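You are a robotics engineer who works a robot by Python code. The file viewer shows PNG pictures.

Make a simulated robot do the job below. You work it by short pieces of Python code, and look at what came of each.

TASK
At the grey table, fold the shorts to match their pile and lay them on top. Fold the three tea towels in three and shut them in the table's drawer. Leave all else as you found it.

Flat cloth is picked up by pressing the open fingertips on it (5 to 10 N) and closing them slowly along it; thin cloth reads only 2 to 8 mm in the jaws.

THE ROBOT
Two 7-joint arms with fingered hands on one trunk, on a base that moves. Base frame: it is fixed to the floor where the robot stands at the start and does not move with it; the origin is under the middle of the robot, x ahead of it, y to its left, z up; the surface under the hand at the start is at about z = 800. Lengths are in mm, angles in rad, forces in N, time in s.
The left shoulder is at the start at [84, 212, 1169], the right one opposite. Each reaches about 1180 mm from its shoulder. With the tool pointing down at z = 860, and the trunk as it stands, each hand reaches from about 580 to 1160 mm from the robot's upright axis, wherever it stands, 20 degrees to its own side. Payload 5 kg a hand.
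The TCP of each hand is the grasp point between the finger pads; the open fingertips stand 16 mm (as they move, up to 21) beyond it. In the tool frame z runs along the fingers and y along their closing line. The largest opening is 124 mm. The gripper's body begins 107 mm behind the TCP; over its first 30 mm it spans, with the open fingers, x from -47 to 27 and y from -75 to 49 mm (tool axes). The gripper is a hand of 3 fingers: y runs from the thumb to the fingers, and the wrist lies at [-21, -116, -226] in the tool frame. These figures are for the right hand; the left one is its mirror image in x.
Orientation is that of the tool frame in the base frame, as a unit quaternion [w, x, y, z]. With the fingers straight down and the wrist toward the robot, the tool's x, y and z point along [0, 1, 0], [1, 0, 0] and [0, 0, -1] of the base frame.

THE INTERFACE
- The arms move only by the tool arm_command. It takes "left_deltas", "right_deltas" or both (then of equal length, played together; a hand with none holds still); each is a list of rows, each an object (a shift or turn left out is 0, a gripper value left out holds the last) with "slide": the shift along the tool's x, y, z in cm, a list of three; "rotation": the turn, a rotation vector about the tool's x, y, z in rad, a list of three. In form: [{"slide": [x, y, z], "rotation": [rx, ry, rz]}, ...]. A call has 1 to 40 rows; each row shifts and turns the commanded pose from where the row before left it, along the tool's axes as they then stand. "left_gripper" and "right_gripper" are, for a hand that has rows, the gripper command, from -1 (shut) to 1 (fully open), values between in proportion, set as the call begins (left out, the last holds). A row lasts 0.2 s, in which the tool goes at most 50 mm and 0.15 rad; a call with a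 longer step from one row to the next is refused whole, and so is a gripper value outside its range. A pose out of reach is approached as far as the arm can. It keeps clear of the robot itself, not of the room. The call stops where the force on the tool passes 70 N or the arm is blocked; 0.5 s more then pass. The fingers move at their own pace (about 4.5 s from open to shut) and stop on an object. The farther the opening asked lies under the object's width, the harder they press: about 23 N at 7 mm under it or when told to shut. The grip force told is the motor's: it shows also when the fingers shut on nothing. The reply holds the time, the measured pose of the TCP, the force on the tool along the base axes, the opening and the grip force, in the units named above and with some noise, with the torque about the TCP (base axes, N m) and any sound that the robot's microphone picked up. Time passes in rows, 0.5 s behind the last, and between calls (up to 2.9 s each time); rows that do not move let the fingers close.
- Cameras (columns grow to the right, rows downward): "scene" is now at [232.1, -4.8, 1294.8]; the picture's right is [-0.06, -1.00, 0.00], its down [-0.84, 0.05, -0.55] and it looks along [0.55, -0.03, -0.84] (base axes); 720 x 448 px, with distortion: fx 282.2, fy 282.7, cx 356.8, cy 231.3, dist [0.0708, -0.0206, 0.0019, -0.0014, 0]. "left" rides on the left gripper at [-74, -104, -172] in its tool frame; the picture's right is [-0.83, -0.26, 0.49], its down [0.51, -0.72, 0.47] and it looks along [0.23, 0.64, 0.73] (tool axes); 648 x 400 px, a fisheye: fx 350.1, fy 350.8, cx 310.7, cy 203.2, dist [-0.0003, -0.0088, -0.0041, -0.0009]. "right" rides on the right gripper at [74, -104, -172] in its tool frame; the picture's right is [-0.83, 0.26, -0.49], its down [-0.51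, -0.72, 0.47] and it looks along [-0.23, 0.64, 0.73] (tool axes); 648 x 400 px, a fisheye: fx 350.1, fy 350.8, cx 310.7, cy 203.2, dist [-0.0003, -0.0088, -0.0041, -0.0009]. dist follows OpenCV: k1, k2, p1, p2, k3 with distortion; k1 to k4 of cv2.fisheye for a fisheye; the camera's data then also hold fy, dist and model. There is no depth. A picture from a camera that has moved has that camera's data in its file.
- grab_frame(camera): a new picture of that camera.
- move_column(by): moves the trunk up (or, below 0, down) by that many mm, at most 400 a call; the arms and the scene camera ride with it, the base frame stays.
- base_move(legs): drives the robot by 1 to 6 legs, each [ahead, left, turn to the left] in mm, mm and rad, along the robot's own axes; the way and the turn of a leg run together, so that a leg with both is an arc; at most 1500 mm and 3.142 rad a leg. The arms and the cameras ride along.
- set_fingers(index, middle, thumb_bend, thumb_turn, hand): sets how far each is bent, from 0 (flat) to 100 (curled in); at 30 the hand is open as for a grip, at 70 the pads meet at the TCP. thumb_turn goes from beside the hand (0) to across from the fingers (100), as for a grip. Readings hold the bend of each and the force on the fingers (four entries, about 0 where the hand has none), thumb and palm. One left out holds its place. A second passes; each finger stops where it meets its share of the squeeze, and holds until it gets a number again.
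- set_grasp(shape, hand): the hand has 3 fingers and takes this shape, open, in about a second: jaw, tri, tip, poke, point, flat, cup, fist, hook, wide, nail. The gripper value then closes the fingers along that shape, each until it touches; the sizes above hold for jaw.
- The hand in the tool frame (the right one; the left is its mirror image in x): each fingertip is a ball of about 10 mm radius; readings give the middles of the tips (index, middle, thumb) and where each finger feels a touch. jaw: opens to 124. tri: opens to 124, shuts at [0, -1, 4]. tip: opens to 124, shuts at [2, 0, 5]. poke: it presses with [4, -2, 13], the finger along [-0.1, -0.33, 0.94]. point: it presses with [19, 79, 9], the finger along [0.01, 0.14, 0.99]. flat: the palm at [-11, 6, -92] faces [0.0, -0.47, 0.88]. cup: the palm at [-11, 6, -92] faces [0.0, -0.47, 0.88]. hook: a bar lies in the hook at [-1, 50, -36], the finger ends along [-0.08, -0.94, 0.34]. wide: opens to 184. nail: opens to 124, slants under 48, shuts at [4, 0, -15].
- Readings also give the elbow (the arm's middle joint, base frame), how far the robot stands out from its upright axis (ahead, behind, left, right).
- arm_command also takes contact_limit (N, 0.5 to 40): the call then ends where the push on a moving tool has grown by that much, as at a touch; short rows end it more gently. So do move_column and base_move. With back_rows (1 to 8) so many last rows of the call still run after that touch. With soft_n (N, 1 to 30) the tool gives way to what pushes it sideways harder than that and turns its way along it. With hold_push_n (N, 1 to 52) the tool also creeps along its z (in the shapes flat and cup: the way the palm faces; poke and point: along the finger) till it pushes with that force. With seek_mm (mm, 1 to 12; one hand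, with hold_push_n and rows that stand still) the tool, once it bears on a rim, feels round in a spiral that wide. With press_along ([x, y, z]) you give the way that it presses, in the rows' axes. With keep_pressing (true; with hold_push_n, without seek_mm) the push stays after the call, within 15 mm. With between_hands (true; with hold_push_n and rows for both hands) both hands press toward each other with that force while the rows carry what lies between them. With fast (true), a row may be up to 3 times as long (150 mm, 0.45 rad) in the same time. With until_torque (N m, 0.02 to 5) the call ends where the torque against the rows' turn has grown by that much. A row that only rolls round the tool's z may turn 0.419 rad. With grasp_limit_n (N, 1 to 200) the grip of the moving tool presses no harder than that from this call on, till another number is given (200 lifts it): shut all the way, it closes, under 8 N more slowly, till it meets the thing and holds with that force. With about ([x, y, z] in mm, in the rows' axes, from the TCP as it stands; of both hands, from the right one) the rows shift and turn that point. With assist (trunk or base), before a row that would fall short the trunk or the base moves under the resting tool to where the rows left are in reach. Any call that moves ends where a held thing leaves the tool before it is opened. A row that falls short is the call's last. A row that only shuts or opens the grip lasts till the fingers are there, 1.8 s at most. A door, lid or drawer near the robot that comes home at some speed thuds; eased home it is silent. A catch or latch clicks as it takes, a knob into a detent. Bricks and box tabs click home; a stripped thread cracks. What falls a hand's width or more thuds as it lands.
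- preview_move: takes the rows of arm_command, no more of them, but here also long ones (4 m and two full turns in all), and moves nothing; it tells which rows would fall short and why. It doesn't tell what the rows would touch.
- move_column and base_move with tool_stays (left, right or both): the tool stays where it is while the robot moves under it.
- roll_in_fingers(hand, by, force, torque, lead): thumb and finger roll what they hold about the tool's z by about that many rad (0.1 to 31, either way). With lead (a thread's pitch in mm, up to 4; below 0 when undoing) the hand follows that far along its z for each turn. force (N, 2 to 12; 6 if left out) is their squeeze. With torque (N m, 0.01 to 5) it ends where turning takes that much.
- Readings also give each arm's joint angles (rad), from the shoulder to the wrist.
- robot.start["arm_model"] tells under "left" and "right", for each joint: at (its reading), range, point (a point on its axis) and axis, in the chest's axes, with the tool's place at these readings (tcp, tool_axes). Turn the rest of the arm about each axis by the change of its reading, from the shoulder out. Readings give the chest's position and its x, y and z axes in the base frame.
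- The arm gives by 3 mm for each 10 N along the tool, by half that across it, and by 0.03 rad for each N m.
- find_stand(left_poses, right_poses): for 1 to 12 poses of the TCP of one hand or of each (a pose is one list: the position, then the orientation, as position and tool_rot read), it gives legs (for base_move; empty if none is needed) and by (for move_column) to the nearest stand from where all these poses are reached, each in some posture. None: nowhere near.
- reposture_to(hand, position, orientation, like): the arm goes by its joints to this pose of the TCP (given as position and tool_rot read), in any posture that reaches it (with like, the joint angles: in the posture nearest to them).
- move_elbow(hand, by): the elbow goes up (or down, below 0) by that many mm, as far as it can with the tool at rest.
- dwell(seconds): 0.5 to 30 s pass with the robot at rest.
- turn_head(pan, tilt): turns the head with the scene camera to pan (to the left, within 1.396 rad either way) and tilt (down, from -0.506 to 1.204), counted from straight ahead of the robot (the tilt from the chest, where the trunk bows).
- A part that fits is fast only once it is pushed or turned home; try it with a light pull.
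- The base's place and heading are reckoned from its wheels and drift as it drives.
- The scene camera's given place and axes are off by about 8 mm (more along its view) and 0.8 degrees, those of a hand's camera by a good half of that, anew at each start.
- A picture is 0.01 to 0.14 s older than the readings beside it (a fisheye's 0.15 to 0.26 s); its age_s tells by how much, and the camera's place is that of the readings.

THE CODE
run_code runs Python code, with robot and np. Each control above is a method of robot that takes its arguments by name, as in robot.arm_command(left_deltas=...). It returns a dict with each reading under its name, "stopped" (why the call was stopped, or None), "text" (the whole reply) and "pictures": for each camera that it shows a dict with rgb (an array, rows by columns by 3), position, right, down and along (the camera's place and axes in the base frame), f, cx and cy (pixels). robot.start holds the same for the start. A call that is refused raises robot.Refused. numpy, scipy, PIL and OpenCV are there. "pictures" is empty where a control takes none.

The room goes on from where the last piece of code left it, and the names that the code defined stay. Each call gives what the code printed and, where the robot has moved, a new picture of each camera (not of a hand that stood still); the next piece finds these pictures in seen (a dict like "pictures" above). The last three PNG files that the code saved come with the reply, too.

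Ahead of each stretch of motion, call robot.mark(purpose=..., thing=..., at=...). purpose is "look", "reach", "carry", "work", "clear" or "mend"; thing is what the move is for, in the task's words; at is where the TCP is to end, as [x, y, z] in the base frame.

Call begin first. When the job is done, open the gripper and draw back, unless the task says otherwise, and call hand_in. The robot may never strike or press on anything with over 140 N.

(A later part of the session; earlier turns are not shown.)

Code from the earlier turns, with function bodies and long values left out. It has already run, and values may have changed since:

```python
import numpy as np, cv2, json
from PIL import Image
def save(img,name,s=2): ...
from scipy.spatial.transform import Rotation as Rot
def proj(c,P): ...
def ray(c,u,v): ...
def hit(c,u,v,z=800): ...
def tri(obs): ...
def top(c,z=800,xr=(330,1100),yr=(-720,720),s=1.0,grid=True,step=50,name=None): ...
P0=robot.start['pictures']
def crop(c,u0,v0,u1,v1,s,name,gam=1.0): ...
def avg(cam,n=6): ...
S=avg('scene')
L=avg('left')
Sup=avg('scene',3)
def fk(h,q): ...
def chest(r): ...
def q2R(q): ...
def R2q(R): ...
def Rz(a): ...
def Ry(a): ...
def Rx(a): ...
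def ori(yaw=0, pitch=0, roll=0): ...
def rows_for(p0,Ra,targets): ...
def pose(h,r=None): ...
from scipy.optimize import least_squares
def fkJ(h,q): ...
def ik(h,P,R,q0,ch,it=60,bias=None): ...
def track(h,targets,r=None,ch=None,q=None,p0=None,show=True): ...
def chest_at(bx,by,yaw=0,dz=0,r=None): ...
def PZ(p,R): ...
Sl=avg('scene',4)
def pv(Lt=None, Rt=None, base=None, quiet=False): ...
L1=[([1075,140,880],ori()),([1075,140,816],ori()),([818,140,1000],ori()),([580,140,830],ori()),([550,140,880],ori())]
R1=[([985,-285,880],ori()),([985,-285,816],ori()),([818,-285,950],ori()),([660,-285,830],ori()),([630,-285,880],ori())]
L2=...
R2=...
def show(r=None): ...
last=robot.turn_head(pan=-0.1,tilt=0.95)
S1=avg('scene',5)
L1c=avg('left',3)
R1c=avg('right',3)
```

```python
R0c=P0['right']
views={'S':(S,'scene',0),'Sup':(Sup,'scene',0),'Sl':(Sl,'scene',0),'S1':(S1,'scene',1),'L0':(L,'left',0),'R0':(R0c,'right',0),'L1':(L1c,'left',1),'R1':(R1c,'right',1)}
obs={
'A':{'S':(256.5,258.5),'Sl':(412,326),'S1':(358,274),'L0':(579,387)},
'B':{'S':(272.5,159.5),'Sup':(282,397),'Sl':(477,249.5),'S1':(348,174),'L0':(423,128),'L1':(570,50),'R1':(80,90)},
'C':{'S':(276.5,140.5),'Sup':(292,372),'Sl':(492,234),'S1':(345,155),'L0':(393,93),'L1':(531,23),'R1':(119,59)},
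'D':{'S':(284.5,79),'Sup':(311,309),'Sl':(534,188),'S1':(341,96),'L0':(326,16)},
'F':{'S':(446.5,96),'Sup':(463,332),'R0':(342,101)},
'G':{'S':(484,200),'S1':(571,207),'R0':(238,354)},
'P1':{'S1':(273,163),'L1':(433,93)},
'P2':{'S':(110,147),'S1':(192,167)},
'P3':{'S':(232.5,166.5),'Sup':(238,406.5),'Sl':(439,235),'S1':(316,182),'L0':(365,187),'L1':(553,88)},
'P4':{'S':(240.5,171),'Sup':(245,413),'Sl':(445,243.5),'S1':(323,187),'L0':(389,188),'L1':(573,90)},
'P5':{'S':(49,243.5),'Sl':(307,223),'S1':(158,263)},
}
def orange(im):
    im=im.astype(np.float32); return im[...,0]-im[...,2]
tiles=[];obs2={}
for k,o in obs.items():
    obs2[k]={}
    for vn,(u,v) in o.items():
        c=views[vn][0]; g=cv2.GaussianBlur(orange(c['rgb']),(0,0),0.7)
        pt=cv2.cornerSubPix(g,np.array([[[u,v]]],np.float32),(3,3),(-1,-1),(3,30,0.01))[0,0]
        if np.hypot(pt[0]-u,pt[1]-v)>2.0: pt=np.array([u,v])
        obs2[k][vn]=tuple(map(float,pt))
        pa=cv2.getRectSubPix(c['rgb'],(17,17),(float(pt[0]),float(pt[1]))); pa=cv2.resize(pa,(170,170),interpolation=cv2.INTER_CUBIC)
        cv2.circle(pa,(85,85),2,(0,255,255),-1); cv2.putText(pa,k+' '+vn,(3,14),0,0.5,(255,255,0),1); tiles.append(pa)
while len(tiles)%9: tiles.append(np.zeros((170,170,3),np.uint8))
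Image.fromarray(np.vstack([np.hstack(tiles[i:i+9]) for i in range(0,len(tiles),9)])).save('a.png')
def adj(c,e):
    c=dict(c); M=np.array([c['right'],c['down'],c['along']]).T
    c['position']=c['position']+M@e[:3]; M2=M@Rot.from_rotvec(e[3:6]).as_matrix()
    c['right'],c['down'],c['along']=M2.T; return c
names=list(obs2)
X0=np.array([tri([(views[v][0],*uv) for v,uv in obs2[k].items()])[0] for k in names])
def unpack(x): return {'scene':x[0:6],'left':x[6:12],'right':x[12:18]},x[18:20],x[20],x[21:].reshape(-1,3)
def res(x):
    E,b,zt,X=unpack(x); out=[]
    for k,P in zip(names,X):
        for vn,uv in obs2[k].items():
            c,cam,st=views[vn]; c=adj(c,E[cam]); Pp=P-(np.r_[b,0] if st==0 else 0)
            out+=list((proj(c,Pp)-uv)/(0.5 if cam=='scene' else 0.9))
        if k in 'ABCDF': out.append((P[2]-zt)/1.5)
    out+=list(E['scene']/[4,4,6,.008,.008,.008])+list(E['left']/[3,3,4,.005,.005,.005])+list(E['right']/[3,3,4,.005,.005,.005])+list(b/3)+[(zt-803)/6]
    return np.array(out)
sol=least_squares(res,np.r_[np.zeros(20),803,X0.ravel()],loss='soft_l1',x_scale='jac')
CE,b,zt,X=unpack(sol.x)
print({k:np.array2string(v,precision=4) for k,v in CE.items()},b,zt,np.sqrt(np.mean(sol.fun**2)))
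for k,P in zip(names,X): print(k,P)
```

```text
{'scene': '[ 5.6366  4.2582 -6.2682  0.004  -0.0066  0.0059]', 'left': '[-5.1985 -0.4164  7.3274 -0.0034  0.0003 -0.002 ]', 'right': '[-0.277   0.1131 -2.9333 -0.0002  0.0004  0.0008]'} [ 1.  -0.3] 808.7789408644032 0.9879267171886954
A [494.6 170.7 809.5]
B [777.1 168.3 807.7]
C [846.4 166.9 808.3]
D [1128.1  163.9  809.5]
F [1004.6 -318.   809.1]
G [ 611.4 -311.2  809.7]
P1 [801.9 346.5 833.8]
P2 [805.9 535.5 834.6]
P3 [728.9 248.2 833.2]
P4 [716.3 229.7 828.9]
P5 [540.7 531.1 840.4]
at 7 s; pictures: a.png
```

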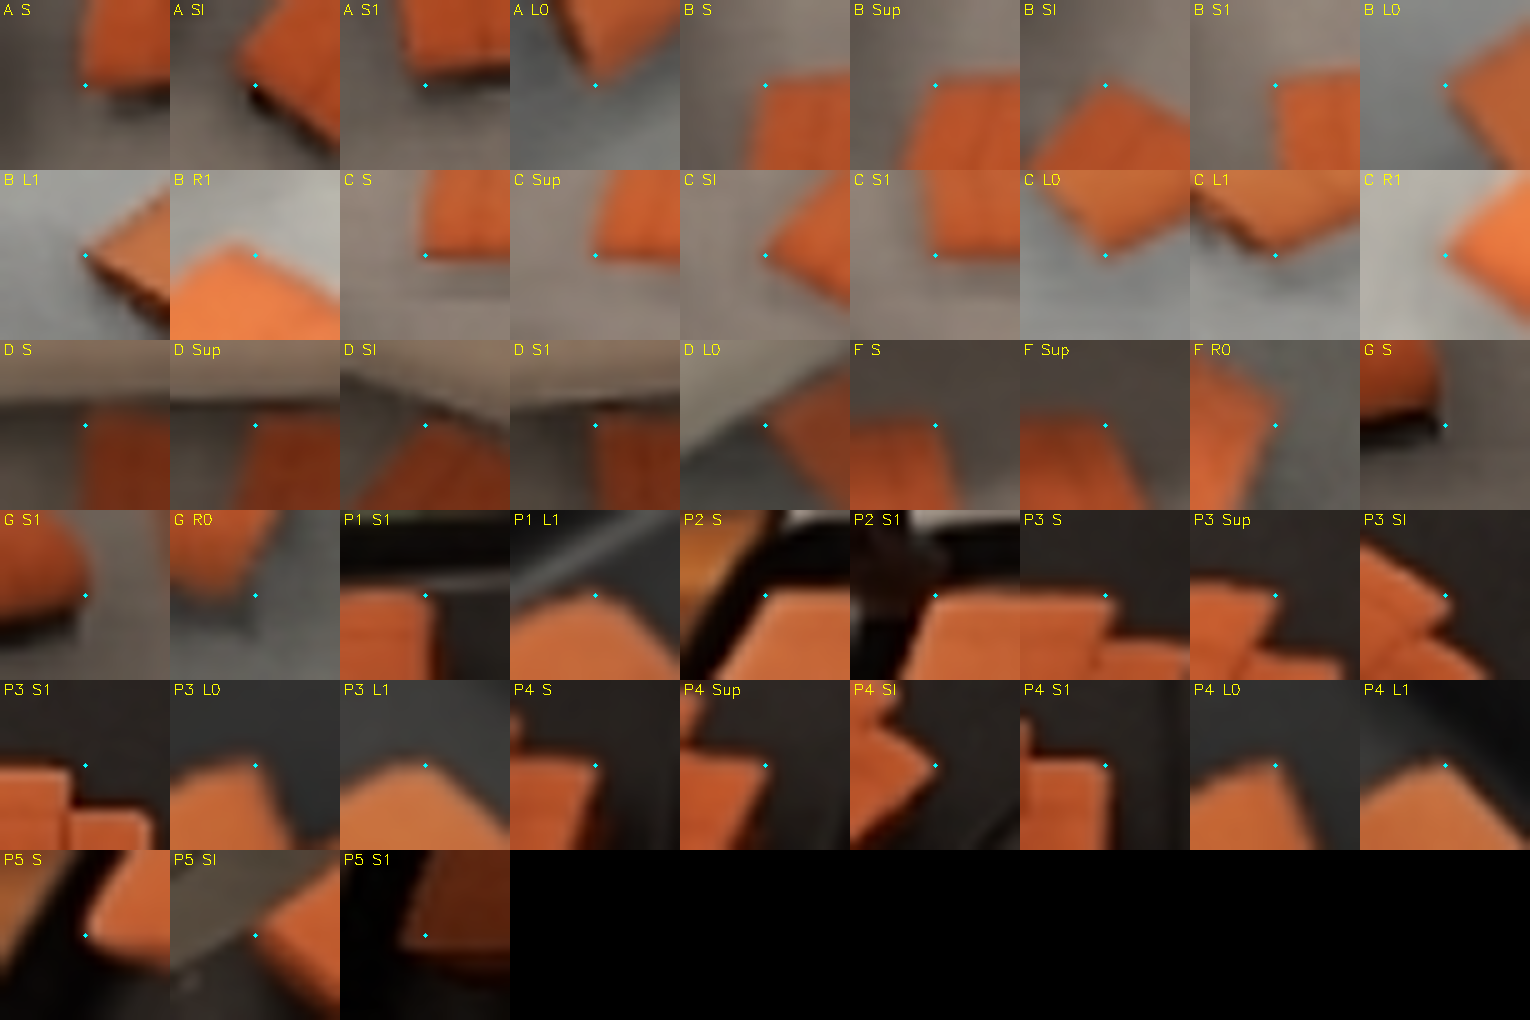

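```python
from scipy.interpolate import PchipInterpolator
from scipy.spatial.transform import Slerp
def cal(c,cam): return adj(c,CE[cam])
def look(cam,n=3): return cal(avg(cam,n),cam)
def G(op): return float(np.clip(2*op/124-1,-1,1))
def plan(W,step=42,rstep=0.13,ease=True,n=None,start=None):
    # W: {hand:[(p,R),...]} same number of waypoints
    hs=list(W); full={h:[(start or {}).get(h) or pose(h)]+[(np.array(p,float),R) for p,R in W[h]] for h in hs}
    m=len(full[hs[0]]); seg=[]
    for i in range(1,m):
        seg.append(max(0.02,max(max(np.linalg.norm(full[h][i][0]-full[h][i-1][0])/step,Rot.from_matrix(full[h][i][1]@full[h][i-1][1].T).magnitude()/rstep) for h in hs)))
    s=np.r_[0,np.cumsum(seg)]; d=np.linspace(0,s[-1],600); d[-1]=s[-1]
    Ps={h:PchipInterpolator(s,np.array([w[0] for w in full[h]])) for h in hs}
    Rs={h:Slerp(s,Rot.from_matrix([w[1] for w in full[h]])) for h in hs}
    cost=np.zeros(599)+1e-6
    for h in hs:
        rr=Rs[h](d); cost=np.maximum(cost,np.maximum(np.linalg.norm(np.diff(Ps[h](d),axis=0),axis=1)/step,(rr[1:]*rr[:-1].inv()).magnitude()/rstep))
    C=np.r_[0,np.cumsum(cost)]; tot=C[-1]
    if ease and tot>2:
        N=n or int(np.ceil(tot+1.5)); w=np.ones(N); w[0]=w[-1]=0.45
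        if N>4: w[1]=w[-2]=0.8
    else: N=n or max(1,int(np.ceil(tot))); w=np.ones(N)
    ss=np.clip(np.interp(np.cumsum(w)/w.sum()*tot,C,d),0,s[-1])
    T={h:[(Ps[h](x),Rs[h](x).as_matrix()) for x in ss] for h in hs}
    return {h:rows_for(*full[h][0],T[h]) for h in hs},T
def clean(rows): return [{'slide':[float(x) for x in r['slide']],'rotation':[float(x) for x in r['rotation']]} for r in rows]
def go(L=None,R=None,gl=None,gr=None,step=42,rstep=0.13,ease=True,n=None,hold=0,quiet=False,check=True,**kw):
    global last
    W={}
    if L: W['left']=L
    if R: W['right']=R
    rows,T=plan(W,step,rstep,ease,n)
    for h in rows: rows[h]=clean(rows[h])+[{'slide':[0,0,0],'rotation':[0,0,0]}]*hold
    N=len(next(iter(rows.values())))
    if check:
        t=robot.preview_move(**{h+'_deltas':rows[h][:40] for h in rows})['text']
        if 'fall short' in t: raise RuntimeError('NOT MOVED: '+t)
    for i in range(0,N,40):
        a={h+'_deltas':rows[h][i:i+40] for h in rows}
        if gl is not None and L: a['left_gripper']=gl
        if gr is not None and R: a['right_gripper']=gr
        last=robot.arm_command(**a,**kw)
        if last['stopped']: break
    if not quiet: print('rows',N); show()
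    return last
def tips(h,r=None):
    r=r or last; p,R=pose(h,r); return p+np.array(r[h+'_fingertips'])@R.T
PILE=top(cal(S1,'scene'),z=835,xr=(450,900),yr=(150,620),s=2,name='pile.png')
robot.mark(purpose='reach',thing='the shorts',at=[1045,135,880])
go(L=[([790,190,925],ori()),([1045,135,880],ori())],R=[([800,-220,925],ori()),([960,-292,880],ori())],gl=G(52),gr=G(52))
print(tips('left'),tips('right'))
```

```text
rows 17
t 11.4 stopped None base [17.1, 210.5, -0.005] chest [83.1, 207.4, 1179.0] out [1110.0, 280.0, 290.0, 590.0]
  left [1044.6, 135.3, 880.4] F [0.1, -0.1, 0.1] open 51.0 gf 0.1 ff [0.0, 0.0, 0.0, 0.0, 0.0, 0.1] elbow [556.9, 384.0, 1025.0] q [1.773, -0.017, -0.82, 0.829, 0.412, -1.276, 0.613]
  right [959.8, -292.2, 879.9] F [0.2, 0.3, -0.1] open 51.5 gf 0.0 ff [0.0, 0.0, 0.1, 0.0, 0.0, 0.1] elbow [431.0, -273.0, 950.0] q [1.461, 0.613, -0.257, 1.162, 0.663, -1.351, -0.04]
  >> ["left joints allow a turn about the tool's z of: [1.047, -0.698]", "right joints allow a turn about the tool's z of: [2.094, -1.047]"]
[[1079.4  127.5  875.4]
 [1080.8  149.8  875.2]
 [1007.7  135.9  876.2]] [[ 995.1 -284.4  874.1]
 [ 994.5 -307.7  874.2]
 [ 922.5 -292.1  876.4]]
at 11 s; pictures: scene, right, left, pile.png
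```

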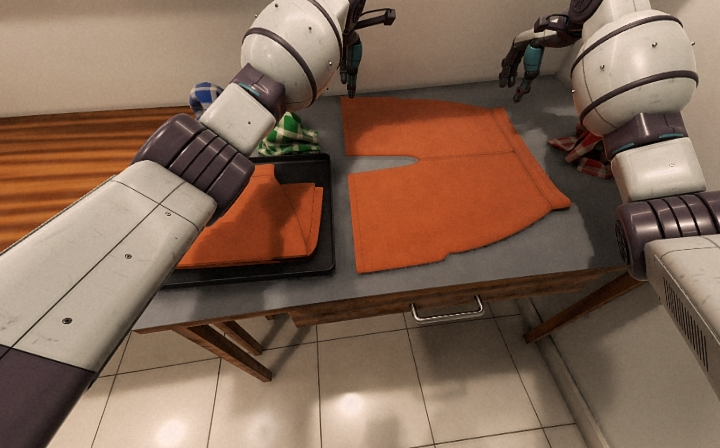

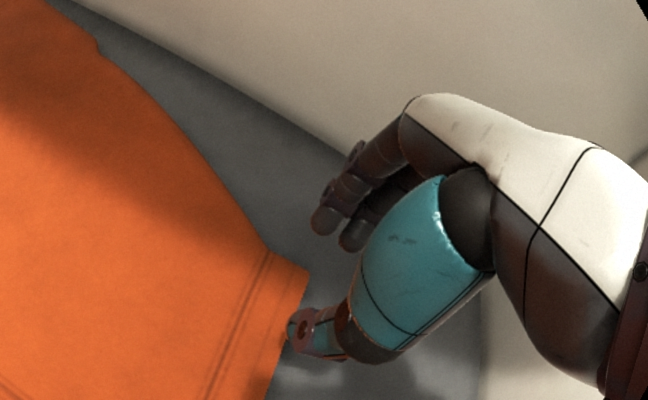

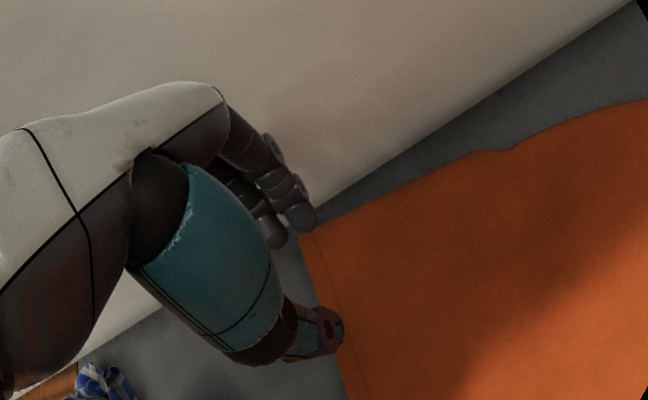

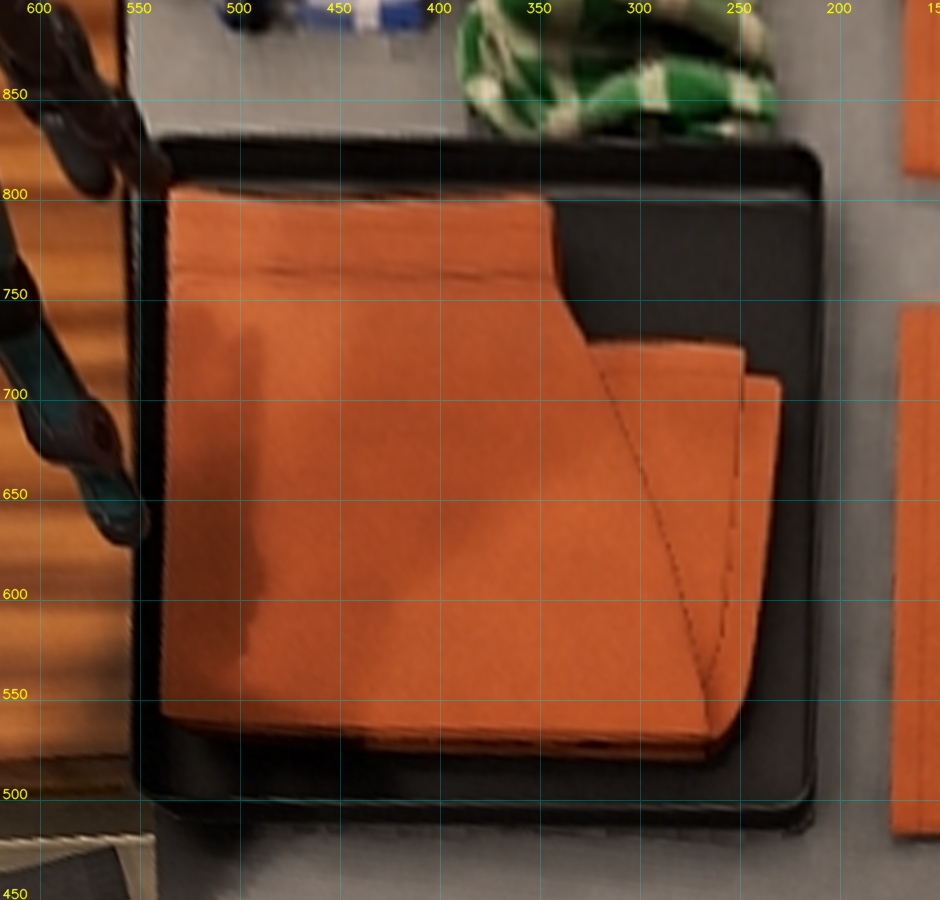

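```python
def tv(c,z,xr,yr,s,marks=(),name=None,step=50,gam=1.0):
    c=dict(c)
    if gam!=1: c['rgb']=(255*(c['rgb']/255.)**gam).astype(np.uint8)
    im=top(c,z=z,xr=xr,yr=yr,s=s,step=step)
    for m in marks:
        cv2.circle(im,(int((yr[1]-m[1])*s),int((xr[1]-m[0])*s)),int(10*s),(0,255,0),1,cv2.LINE_AA)
    if name: Image.fromarray(im).save(name)
    return im
L2c=avg('left',3);R2c=avg('right',3)
a=tv(cal(L2c,'left'),807,(950,1220),(-80,220),2.6,tips('left'),gam=0.7)
b=tv(cal(R2c,'right'),807,(860,1130),(-400,-100),2.6,tips('right'),gam=0.7)
Image.fromarray(np.hstack([a,b])).save('a.png')
# fingertip projections as a check of the hand cameras
ims=[]
for h,c in (('left',L2c),('right',R2c)):
    im=cv2.resize((255*(c['rgb']/255.)**0.7).astype(np.uint8),None,fx=2,fy=2,interpolation=cv2.INTER_CUBIC)
    for cc,col in ((c,(255,0,0)),(cal(c,h),(0,255,0))):
        for uv in proj(cc,tips(h)): cv2.circle(im,(int(uv[0]*2+.5),int(uv[1]*2+.5)),30,col,1,cv2.LINE_AA)
    ims.append(im[200:800,300:900] if h=='left' else im[200:800,400:1000])
Image.fromarray(np.hstack(ims)).save('b.png')
print(tri([(cal(L2c,'left'),299,236),(cal(S1,'scene'),341,95.5),(cal(L,'left'),326,16)]))
print(tri([(cal(R2c,'right'),309,272),(cal(S,'scene'),446.5,96),(cal(R0c,'right'),342,100)]))
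```

```text
(array([1127.2,  161.7,  811.1]), [1.4, 4.1, 3.7])
(array([ 999.2, -315.9,  811.9]), [2.3, 2.8, 1.0])
at 11 s; pictures: a.png, b.png
```

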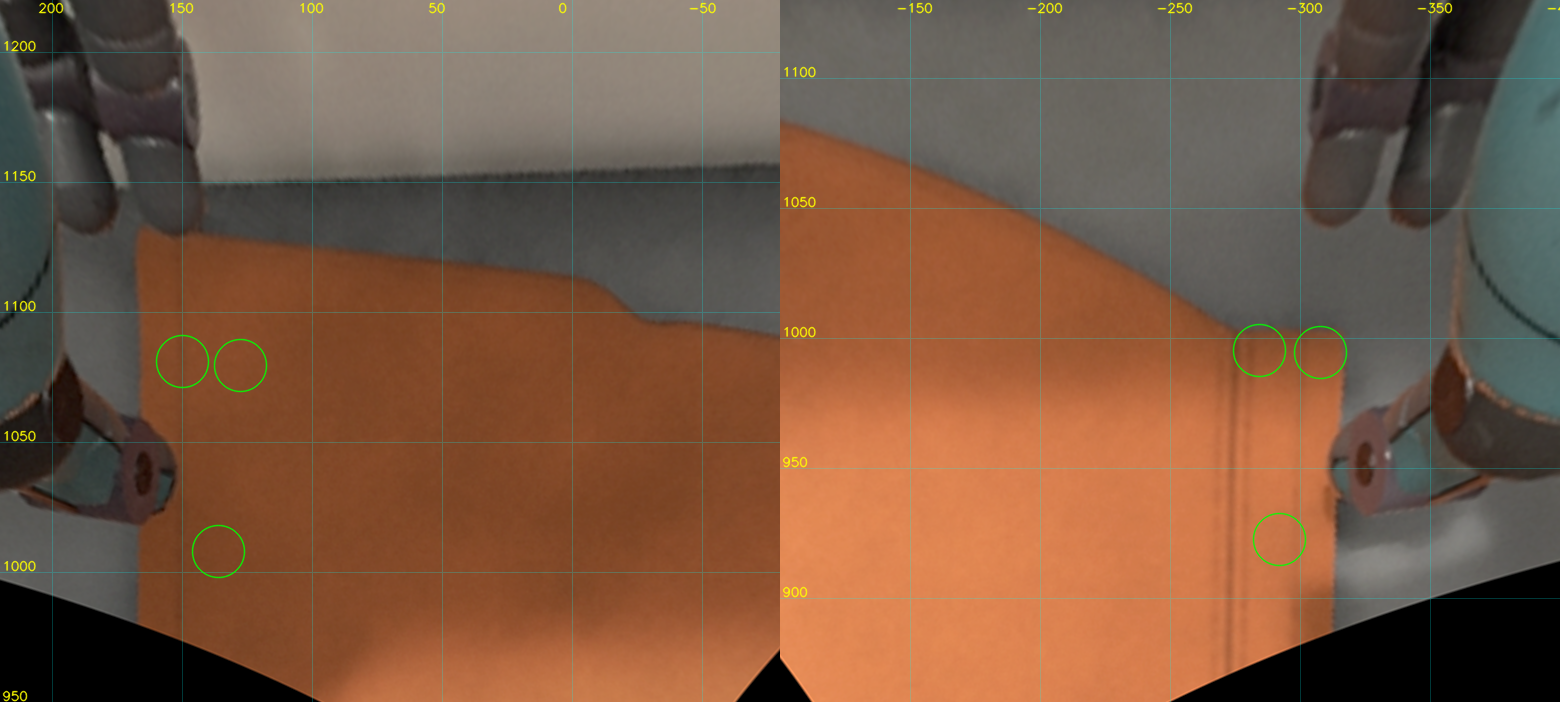

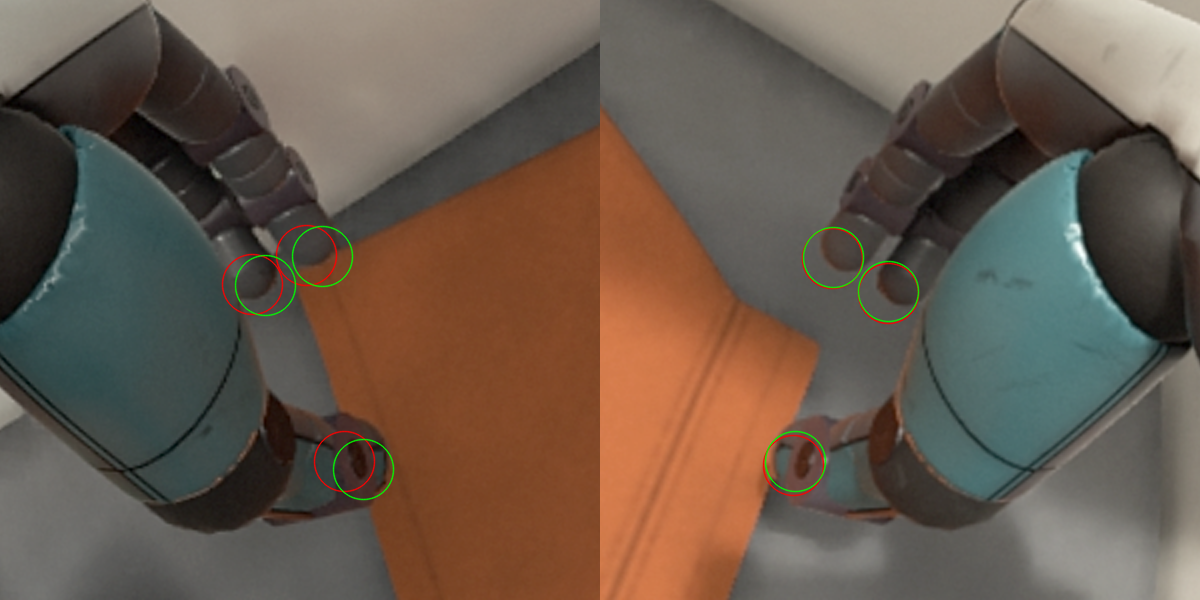

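```python
Z={'slide':[0,0,0],'rotation':[0,0,0]}
robot.mark(purpose='reach',thing='the shorts',at=[1061,138,820])
go(L=[([1061,138,836],ori())],R=[([960,-288,836],ori())],step=25)
last=robot.arm_command(left_deltas=[Z]*8,right_deltas=[Z]*8,hold_push_n=7); show()
```

```text
rows 2
t 13.0 stopped None base [17.1, 210.5, -0.005] chest [82.9, 207.4, 1179.7] out [1130.0, 280.0, 290.0, 590.0]
  left [1061.8, 136.5, 835.0] F [0.0, -0.1, -0.1] open 51.0 gf 0.0 ff [0.0, 0.1, 0.0, 0.1, 0.0, 0.1] elbow [559.0, 370.8, 1036.1] q [1.799, -0.037, -0.93, 0.675, 0.497, -1.14, 0.623]
  right [960.0, -289.2, 836.1] F [0.0, 0.2, -0.2] open 51.5 gf 0.0 ff [0.1, 0.0, 0.1, 0.1, 0.0, 0.0] elbow [422.8, -267.9, 933.1] q [1.41, 0.6, -0.257, 1.145, 0.656, -1.29, -0.045]
  >> ["left joints allow a turn about the tool's z of: [0.698, -0.524]", "right joints allow a turn about the tool's z of: [2.094, -1.047]"]
t 15.0 stopped None base [17.1, 210.5, -0.005] chest [81.9, 207.8, 1180.0] out [1130.0, 280.0, 290.0, 590.0]
  left [1061.5, 136.0, 814.2] F [0.8, -0.1, 4.2] open 51.0 gf 0.1 ff [0.0, 0.0, 0.0, 0.0, 0.1, 0.0] elbow [556.1, 367.0, 1029.2] q [1.784, -0.047, -0.93, 0.648, 0.485, -1.105, 0.621]
  right [959.8, -288.8, 813.9] F [0.6, 0.1, 1.6] open 51.5 gf 0.1 ff [0.0, 0.0, 0.0, 0.0, 0.0, 0.1] elbow [419.2, -264.9, 924.9] q [1.389, 0.593, -0.255, 1.127, 0.653, -1.255, -0.054]
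  >> ["left joints allow a turn about the tool's z of: [0.698, -0.524]", "right joints allow a turn about the tool's z of: [1.92, -1.047]"]
at 15 s; pictures: scene, right, left
```

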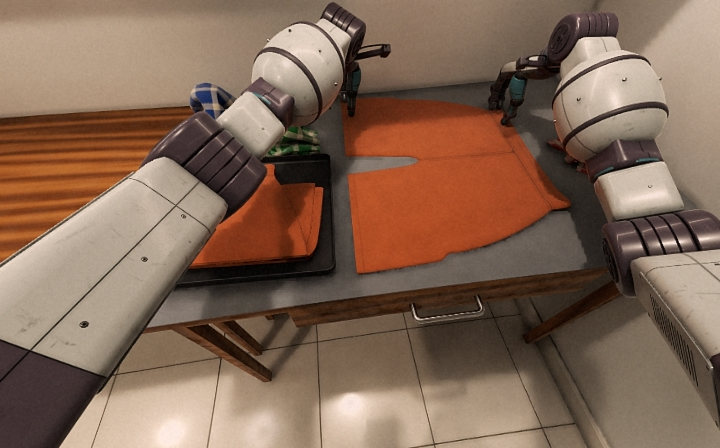

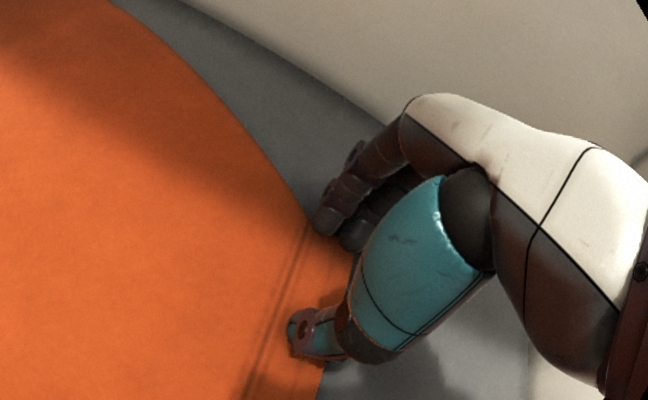

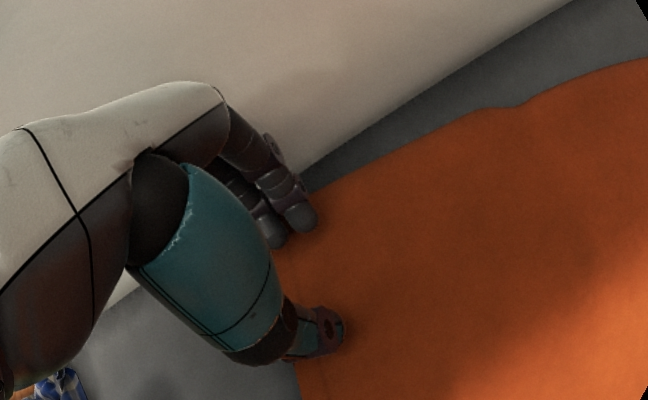

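```python
o=robot.grab_frame(camera='right'); print(o.keys()); print(o['text'])
print(last['text'])
```

```text
dict_keys(['stopped', 'text', 'taken', 'pictures'])
taken
time: 15.0
left_position: [1061.5, 136.0, 814.2]
left_tool_rot: [0.0, 0.708, 0.706, 0.0]
left_contact_force: [0.8, -0.1, 4.2]
left_mean force: [0.19, -0.07, 0.66]
left_torque: [-0.01, 0.08, 0.0]
left_opening: 51.0
left_gripper_force: 0.1
left_shape: jaw
left_bend: [53.0, 53.0, 54.0, 100.0]
left_finger forces: [0.0, 0.0, 0.0, 0.0, 0.1, 0.0]
left_fingertips: [[-7.7, 34.8, 5.0], [14.6, 36.2, 5.2], [0.5, -36.9, 4.2]]
left_joint angles: [1.784, -0.047, -0.93, 0.648, 0.485, -1.105, 0.621]
left_elbow: [556.1, 367.0, 1029.2]
right_position: [959.8, -288.8, 813.9]
right_tool_rot: [0.001, 0.708, 0.706, -0.001]
right_contact_force: [0.6, 0.1, 1.6]
right_mean force: [0.29, 0.14, 0.07]
right_torque: [-0.03, 0.03, 0.0]
right_opening: 51.5
right_gripper_force: 0.1
right_shape: jaw
right_bend: [53.0, 53.0, 53.0, 100.0]
right_finger forces: [0.0, 0.0, 0.0, 0.0, 0.0, 0.1]
right_fingertips: [[7.4, 36.0, 5.2], [-15.4, 34.8, 5.7], [0.0, -37.3, 3.6]]
right_joint angles: [1.389, 0.593, -0.255, 1.127, 0.653, -1.255, -0.054]
right_elbow: [419.2, -264.9, 924.9]
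left joints allow a turn about the tool's z of: [0.698, -0.524]
right joints allow a turn about the tool's z of: [1.92, -1.047]
trunk travel left (down, up): [-362.0, 201.0]
robot x, y, heading: [17.1, 210.5, -0.005]
stands out: [1130.0, 280.0, 290.0, 590.0]
chest position: [81.9, 207.8, 1180.0]
chest axes: [[0.8495, -0.0025, -0.5276], [0.0029, 1.0, -0.0002], [0.5276, -0.0014, 0.8495]]
head pan, tilt: [-0.098, 0.951]
at 15 s; pictures: none, as the robot has not moved
```

```python
robot.mark(purpose='reach',thing='the shorts',at=[1040,136,812])
last=robot.arm_command(left_deltas=[Z]*3,right_deltas=[Z]*3,hold_push_n=7); show()
B={'slide':[0,-0.25,0],'rotation':[0,0,0]}
last=robot.arm_command(left_deltas=[B]*9+[Z]*3,right_deltas=[B]*9+[Z]*3,left_gripper=-1,right_gripper=-1,hold_push_n=7); show()
print(last['left_fingertips'],last['right_fingertips'])
```

```text
t 16.3 stopped None base [17.1, 210.5, -0.005] chest [81.4, 207.9, 1179.9] out [1130.0, 280.0, 290.0, 580.0]
  left [1061.3, 135.9, 814.2] F [1.3, -1.2, 7.3] open 51.2 gf 0.1 ff [0.0, 0.1, 0.0, 0.0, 0.0, 0.0] elbow [556.1, 366.9, 1027.1] q [1.78, -0.045, -0.93, 0.653, 0.478, -1.105, 0.63]
  right [959.6, -288.4, 813.4] F [0.9, -0.3, 5.3] open 52.0 gf 0.1 ff [0.0, 0.0, 0.1, 0.1, 0.0, 0.1] elbow [420.1, -264.0, 925.2] q [1.391, 0.592, -0.257, 1.124, 0.653, -1.255, -0.054]
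  >> ["left joints allow a turn about the tool's z of: [0.698, -0.524]", "right joints allow a turn about the tool's z of: [1.92, -1.047]"]
t 19.2 stopped None base [17.1, 210.5, -0.005] chest [81.4, 208.2, 1179.9] out [1080.0, 280.0, 290.0, 580.0]
  left [1038.8, 135.0, 814.5] F [1.1, -3.1, 6.7] open 0.0 gf 23.2 ff [0.0, 0.1, 0.0, 0.0, 0.0, 0.0] elbow [550.0, 393.0, 1004.1] q [1.731, 0.007, -0.935, 0.812, 0.457, -1.18, 0.684]
  right [938.5, -286.2, 814.0] F [3.0, 4.5, 7.9] open 0.0 gf 22.7 ff [0.0, 0.1, 0.1, 0.1, 0.0, 0.0] elbow [399.1, -274.7, 911.9] q [1.332, 0.618, -0.236, 1.218, 0.665, -1.276, -0.024]
  >> ["left joints allow a turn about the tool's z of: [0.873, -0.698]", "right joints allow a turn about the tool's z of: [2.094, -1.222]"]
[[-7.8, 4.3, 4.9], [16.2, 1.4, 4.0], [1.2, -14.0, 3.9]] [[6.8, 5.6, 5.7], [-14.9, 6.4, 6.3], [-1.5, -14.6, 4.7]]
at 19 s; pictures: scene, right, left
```

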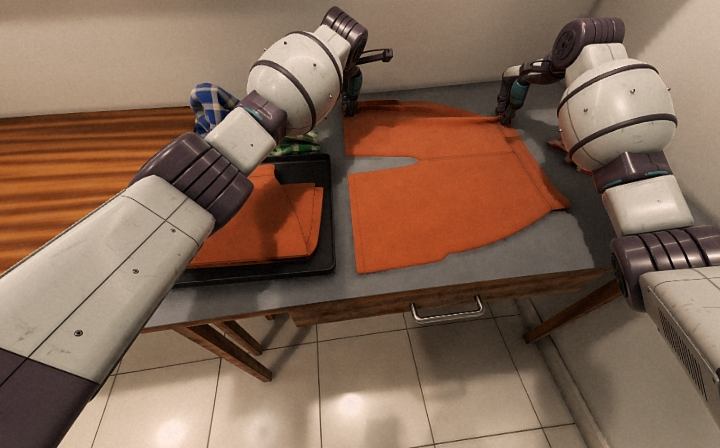

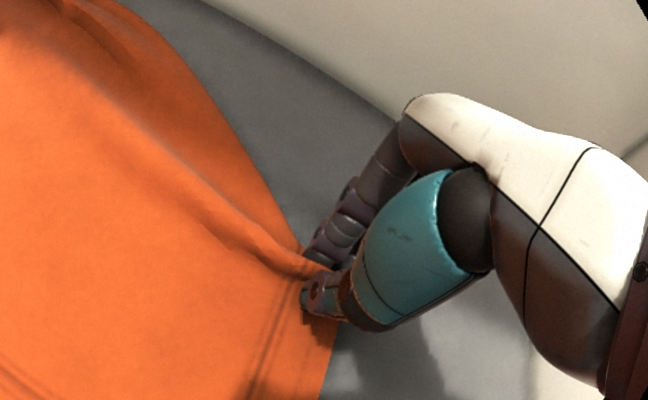

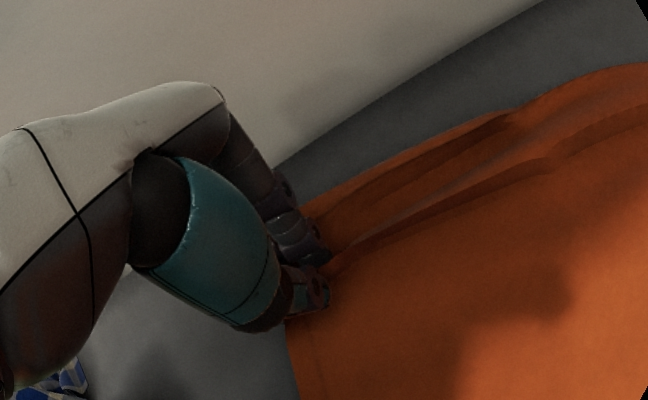

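```python
robot.mark(purpose='work',thing='the shorts',at=[811,135,1005])
def arc(x0,xf,rx,rz,y,angs,z0=815,R=None):
    return [([xf+rx*np.cos(np.radians(a)),y,z0+rz*np.sin(np.radians(a))],ori() if R is None else R) for a in angs]
angs=[20,45,70,90]
go(L=arc(0,811,224,195,135,angs),R=arc(0,811,124,105,-287,angs),step=30)
```

```text
rows 13
t 22.3 stopped None base [17.1, 210.5, -0.005] chest [82.8, 207.5, 1179.0] out [860.0, 280.0, 390.0, 640.0]
  left [812.0, 136.5, 1005.9] F [0.2, -1.6, -1.0] open 0.0 gf 23.0 ff [0.0, 0.1, 0.1, 0.0, 0.0, 0.0] elbow [543.1, 508.0, 1006.1] q [1.731, 0.248, -0.922, 1.724, 0.583, -1.836, 0.981]
  right [810.8, -289.6, 914.9] F [0.1, 1.9, -0.1] open 0.0 gf 23.6 ff [0.1, 0.1, 0.0, 0.0, 0.1, 0.0] elbow [319.0, -342.1, 907.1] q [1.154, 0.789, -0.082, 1.674, 0.778, -1.534, 0.129]
  >> ["left joints allow a turn about the tool's z of: [3.665, -2.269]", "right joints allow a turn about the tool's z of: [1.222, -2.967]"]
at 23 s; pictures: scene, right, left
```

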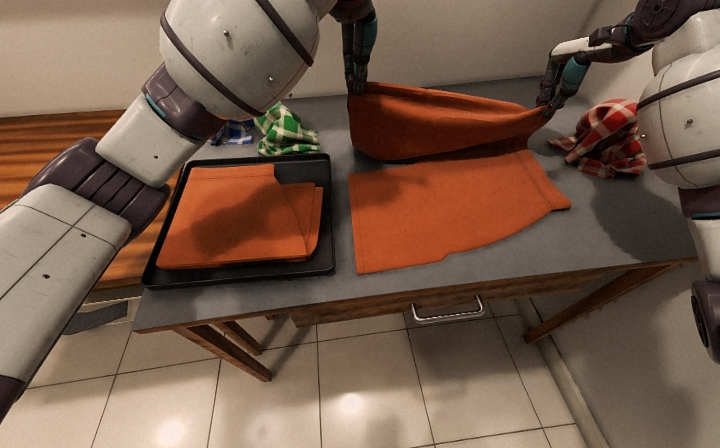

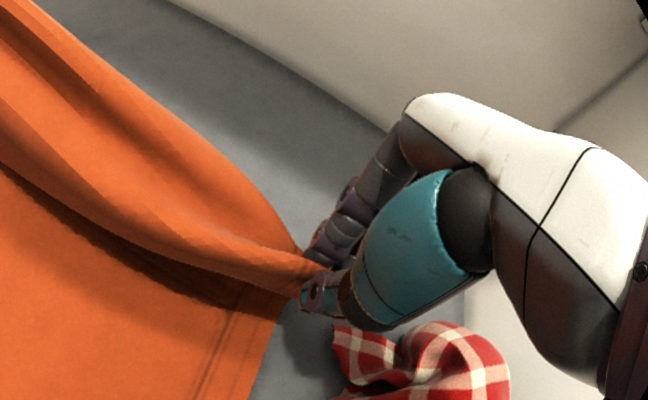

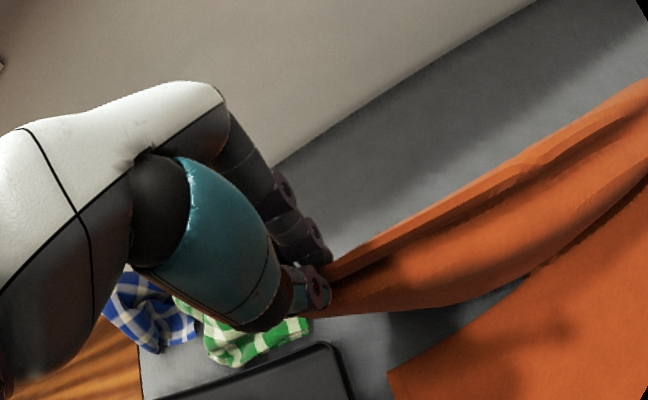

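```python
robot.mark(purpose='work',thing='the shorts',at=[592,138,850])
go(L=[([735,137,995],ori()),([655,139,945],ori()),([605,141,880],ori()),([592,141,850],ori())],
   R=[([770,-286,912],ori()),([725,-285,888],ori()),([698,-284,858],ori()),([690,-283,842],ori())],step=28)
S2=look('scene');L2=look('left');R2=look('right')
a=tv(S2,810,(420,920),(-400,250),1.6)
b=tv(L2,810,(420,920),(-400,250),1.6)
Image.fromarray(np.vstack([a,b])).save('a.png')
```

```text
rows 12
t 26.0 stopped None base [17.1, 210.5, -0.005] chest [82.8, 207.9, 1179.9] out [730.0, 280.0, 470.0, 660.0]
  left [590.7, 140.6, 850.5] F [0.9, -1.7, 0.2] open 0.0 gf 23.1 ff [0.0, 0.0, 0.0, 0.0, 0.0, 0.1] elbow [515.1, 597.0, 1007.0] q [1.744, 0.457, -1.435, 2.244, 0.621, -1.819, 1.593]
  right [689.2, -283.7, 842.9] F [-0.1, 1.7, -0.3] open 0.0 gf 23.1 ff [0.0, 0.1, 0.0, 0.1, 0.1, 0.1] elbow [186.9, -362.1, 862.0] q [0.728, 0.833, 0.152, 1.962, 0.817, -1.478, 0.18]
  >> ["left joints allow a turn about the tool's z of: [4.538, -1.222]", "right joints allow a turn about the tool's z of: [1.047, -3.316]"]
at 26 s; pictures: scene, right, left, a.png
```

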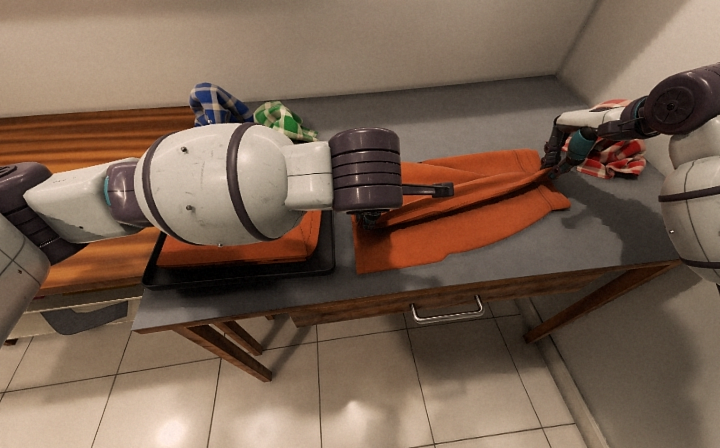

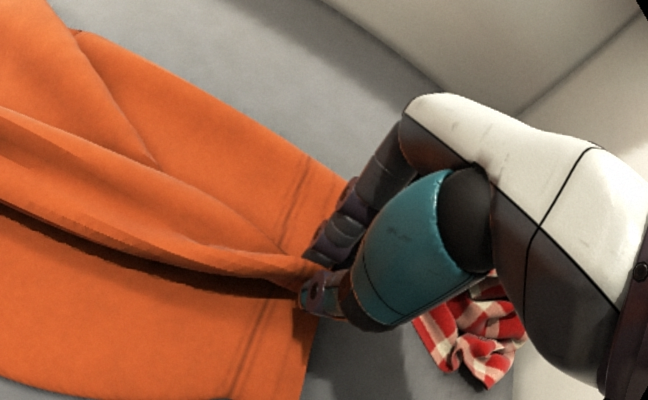

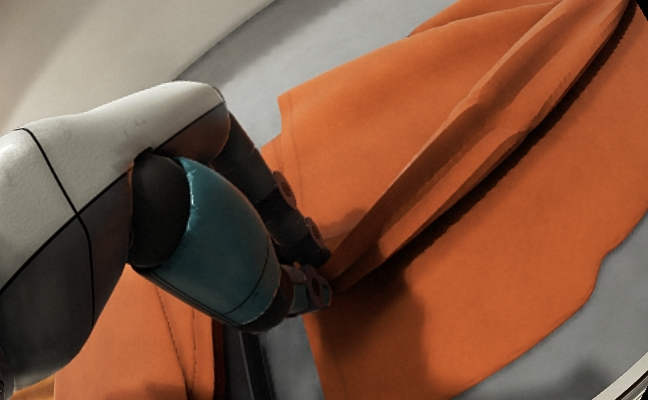

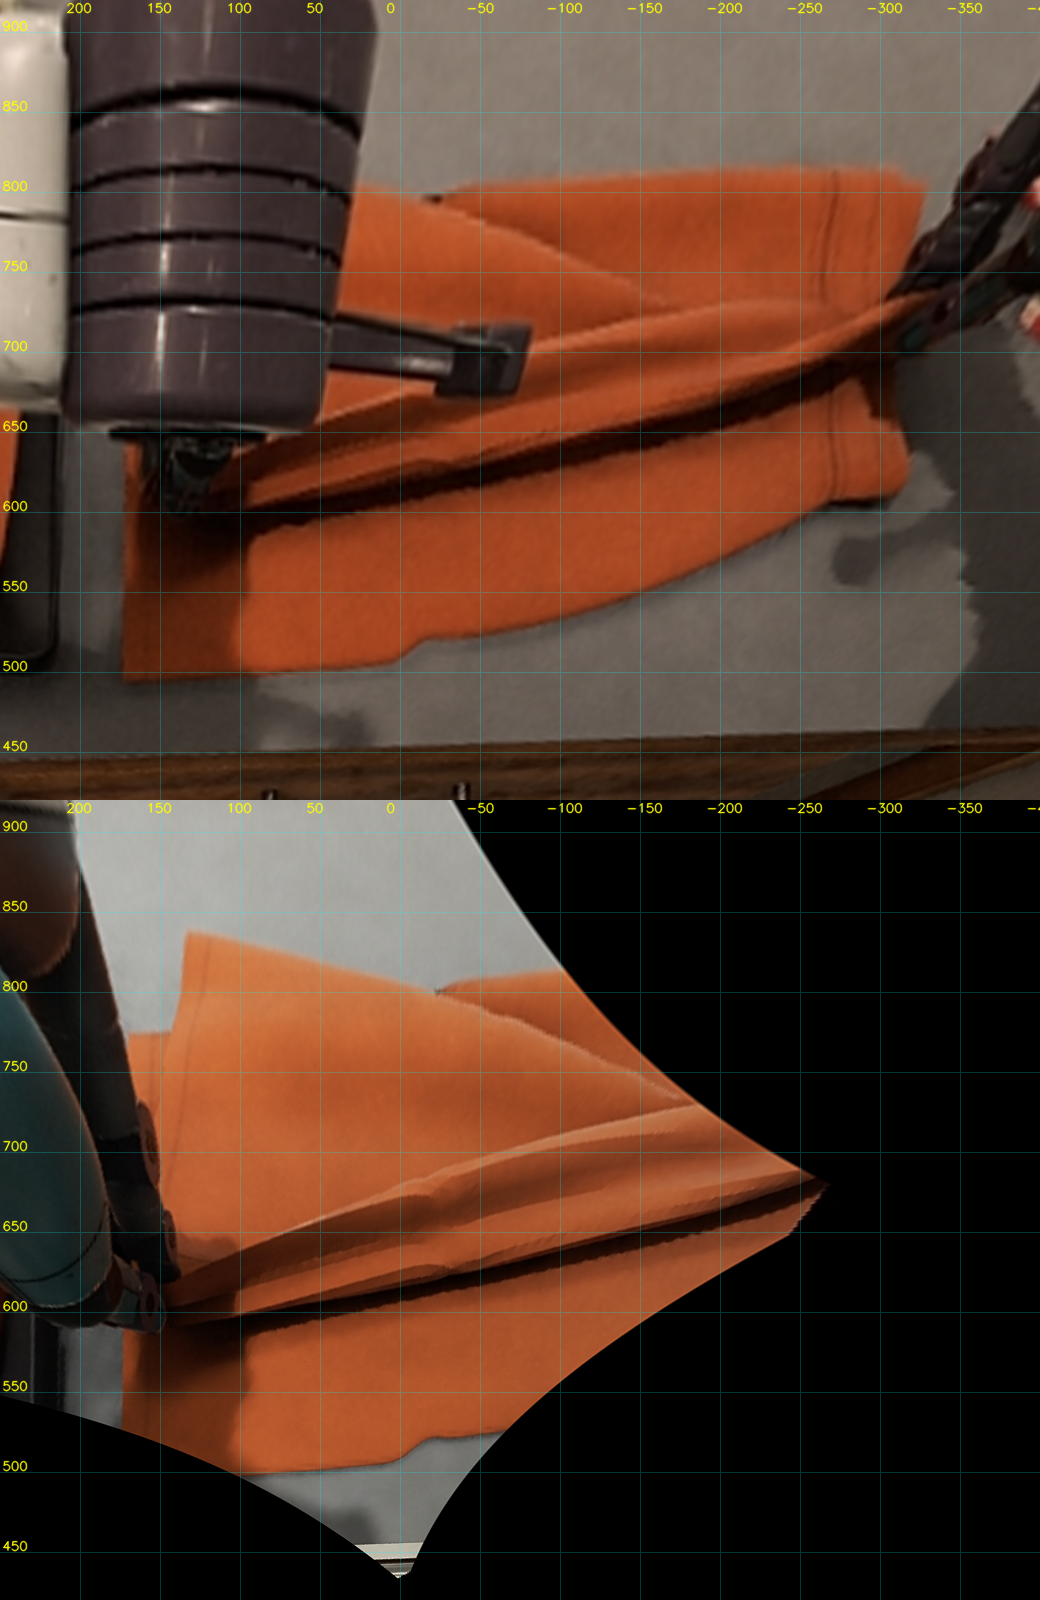

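```python
crop(R2,0,60,420,400,3.5,'a.png',0.75)
crop(L2,230,0,648,400,3.0,'b.png',0.7)
crop(S2,340,120,600,290,5.5,'c.png',0.75)
```

```text
at 26 s; pictures: a.png, b.png, c.png
```

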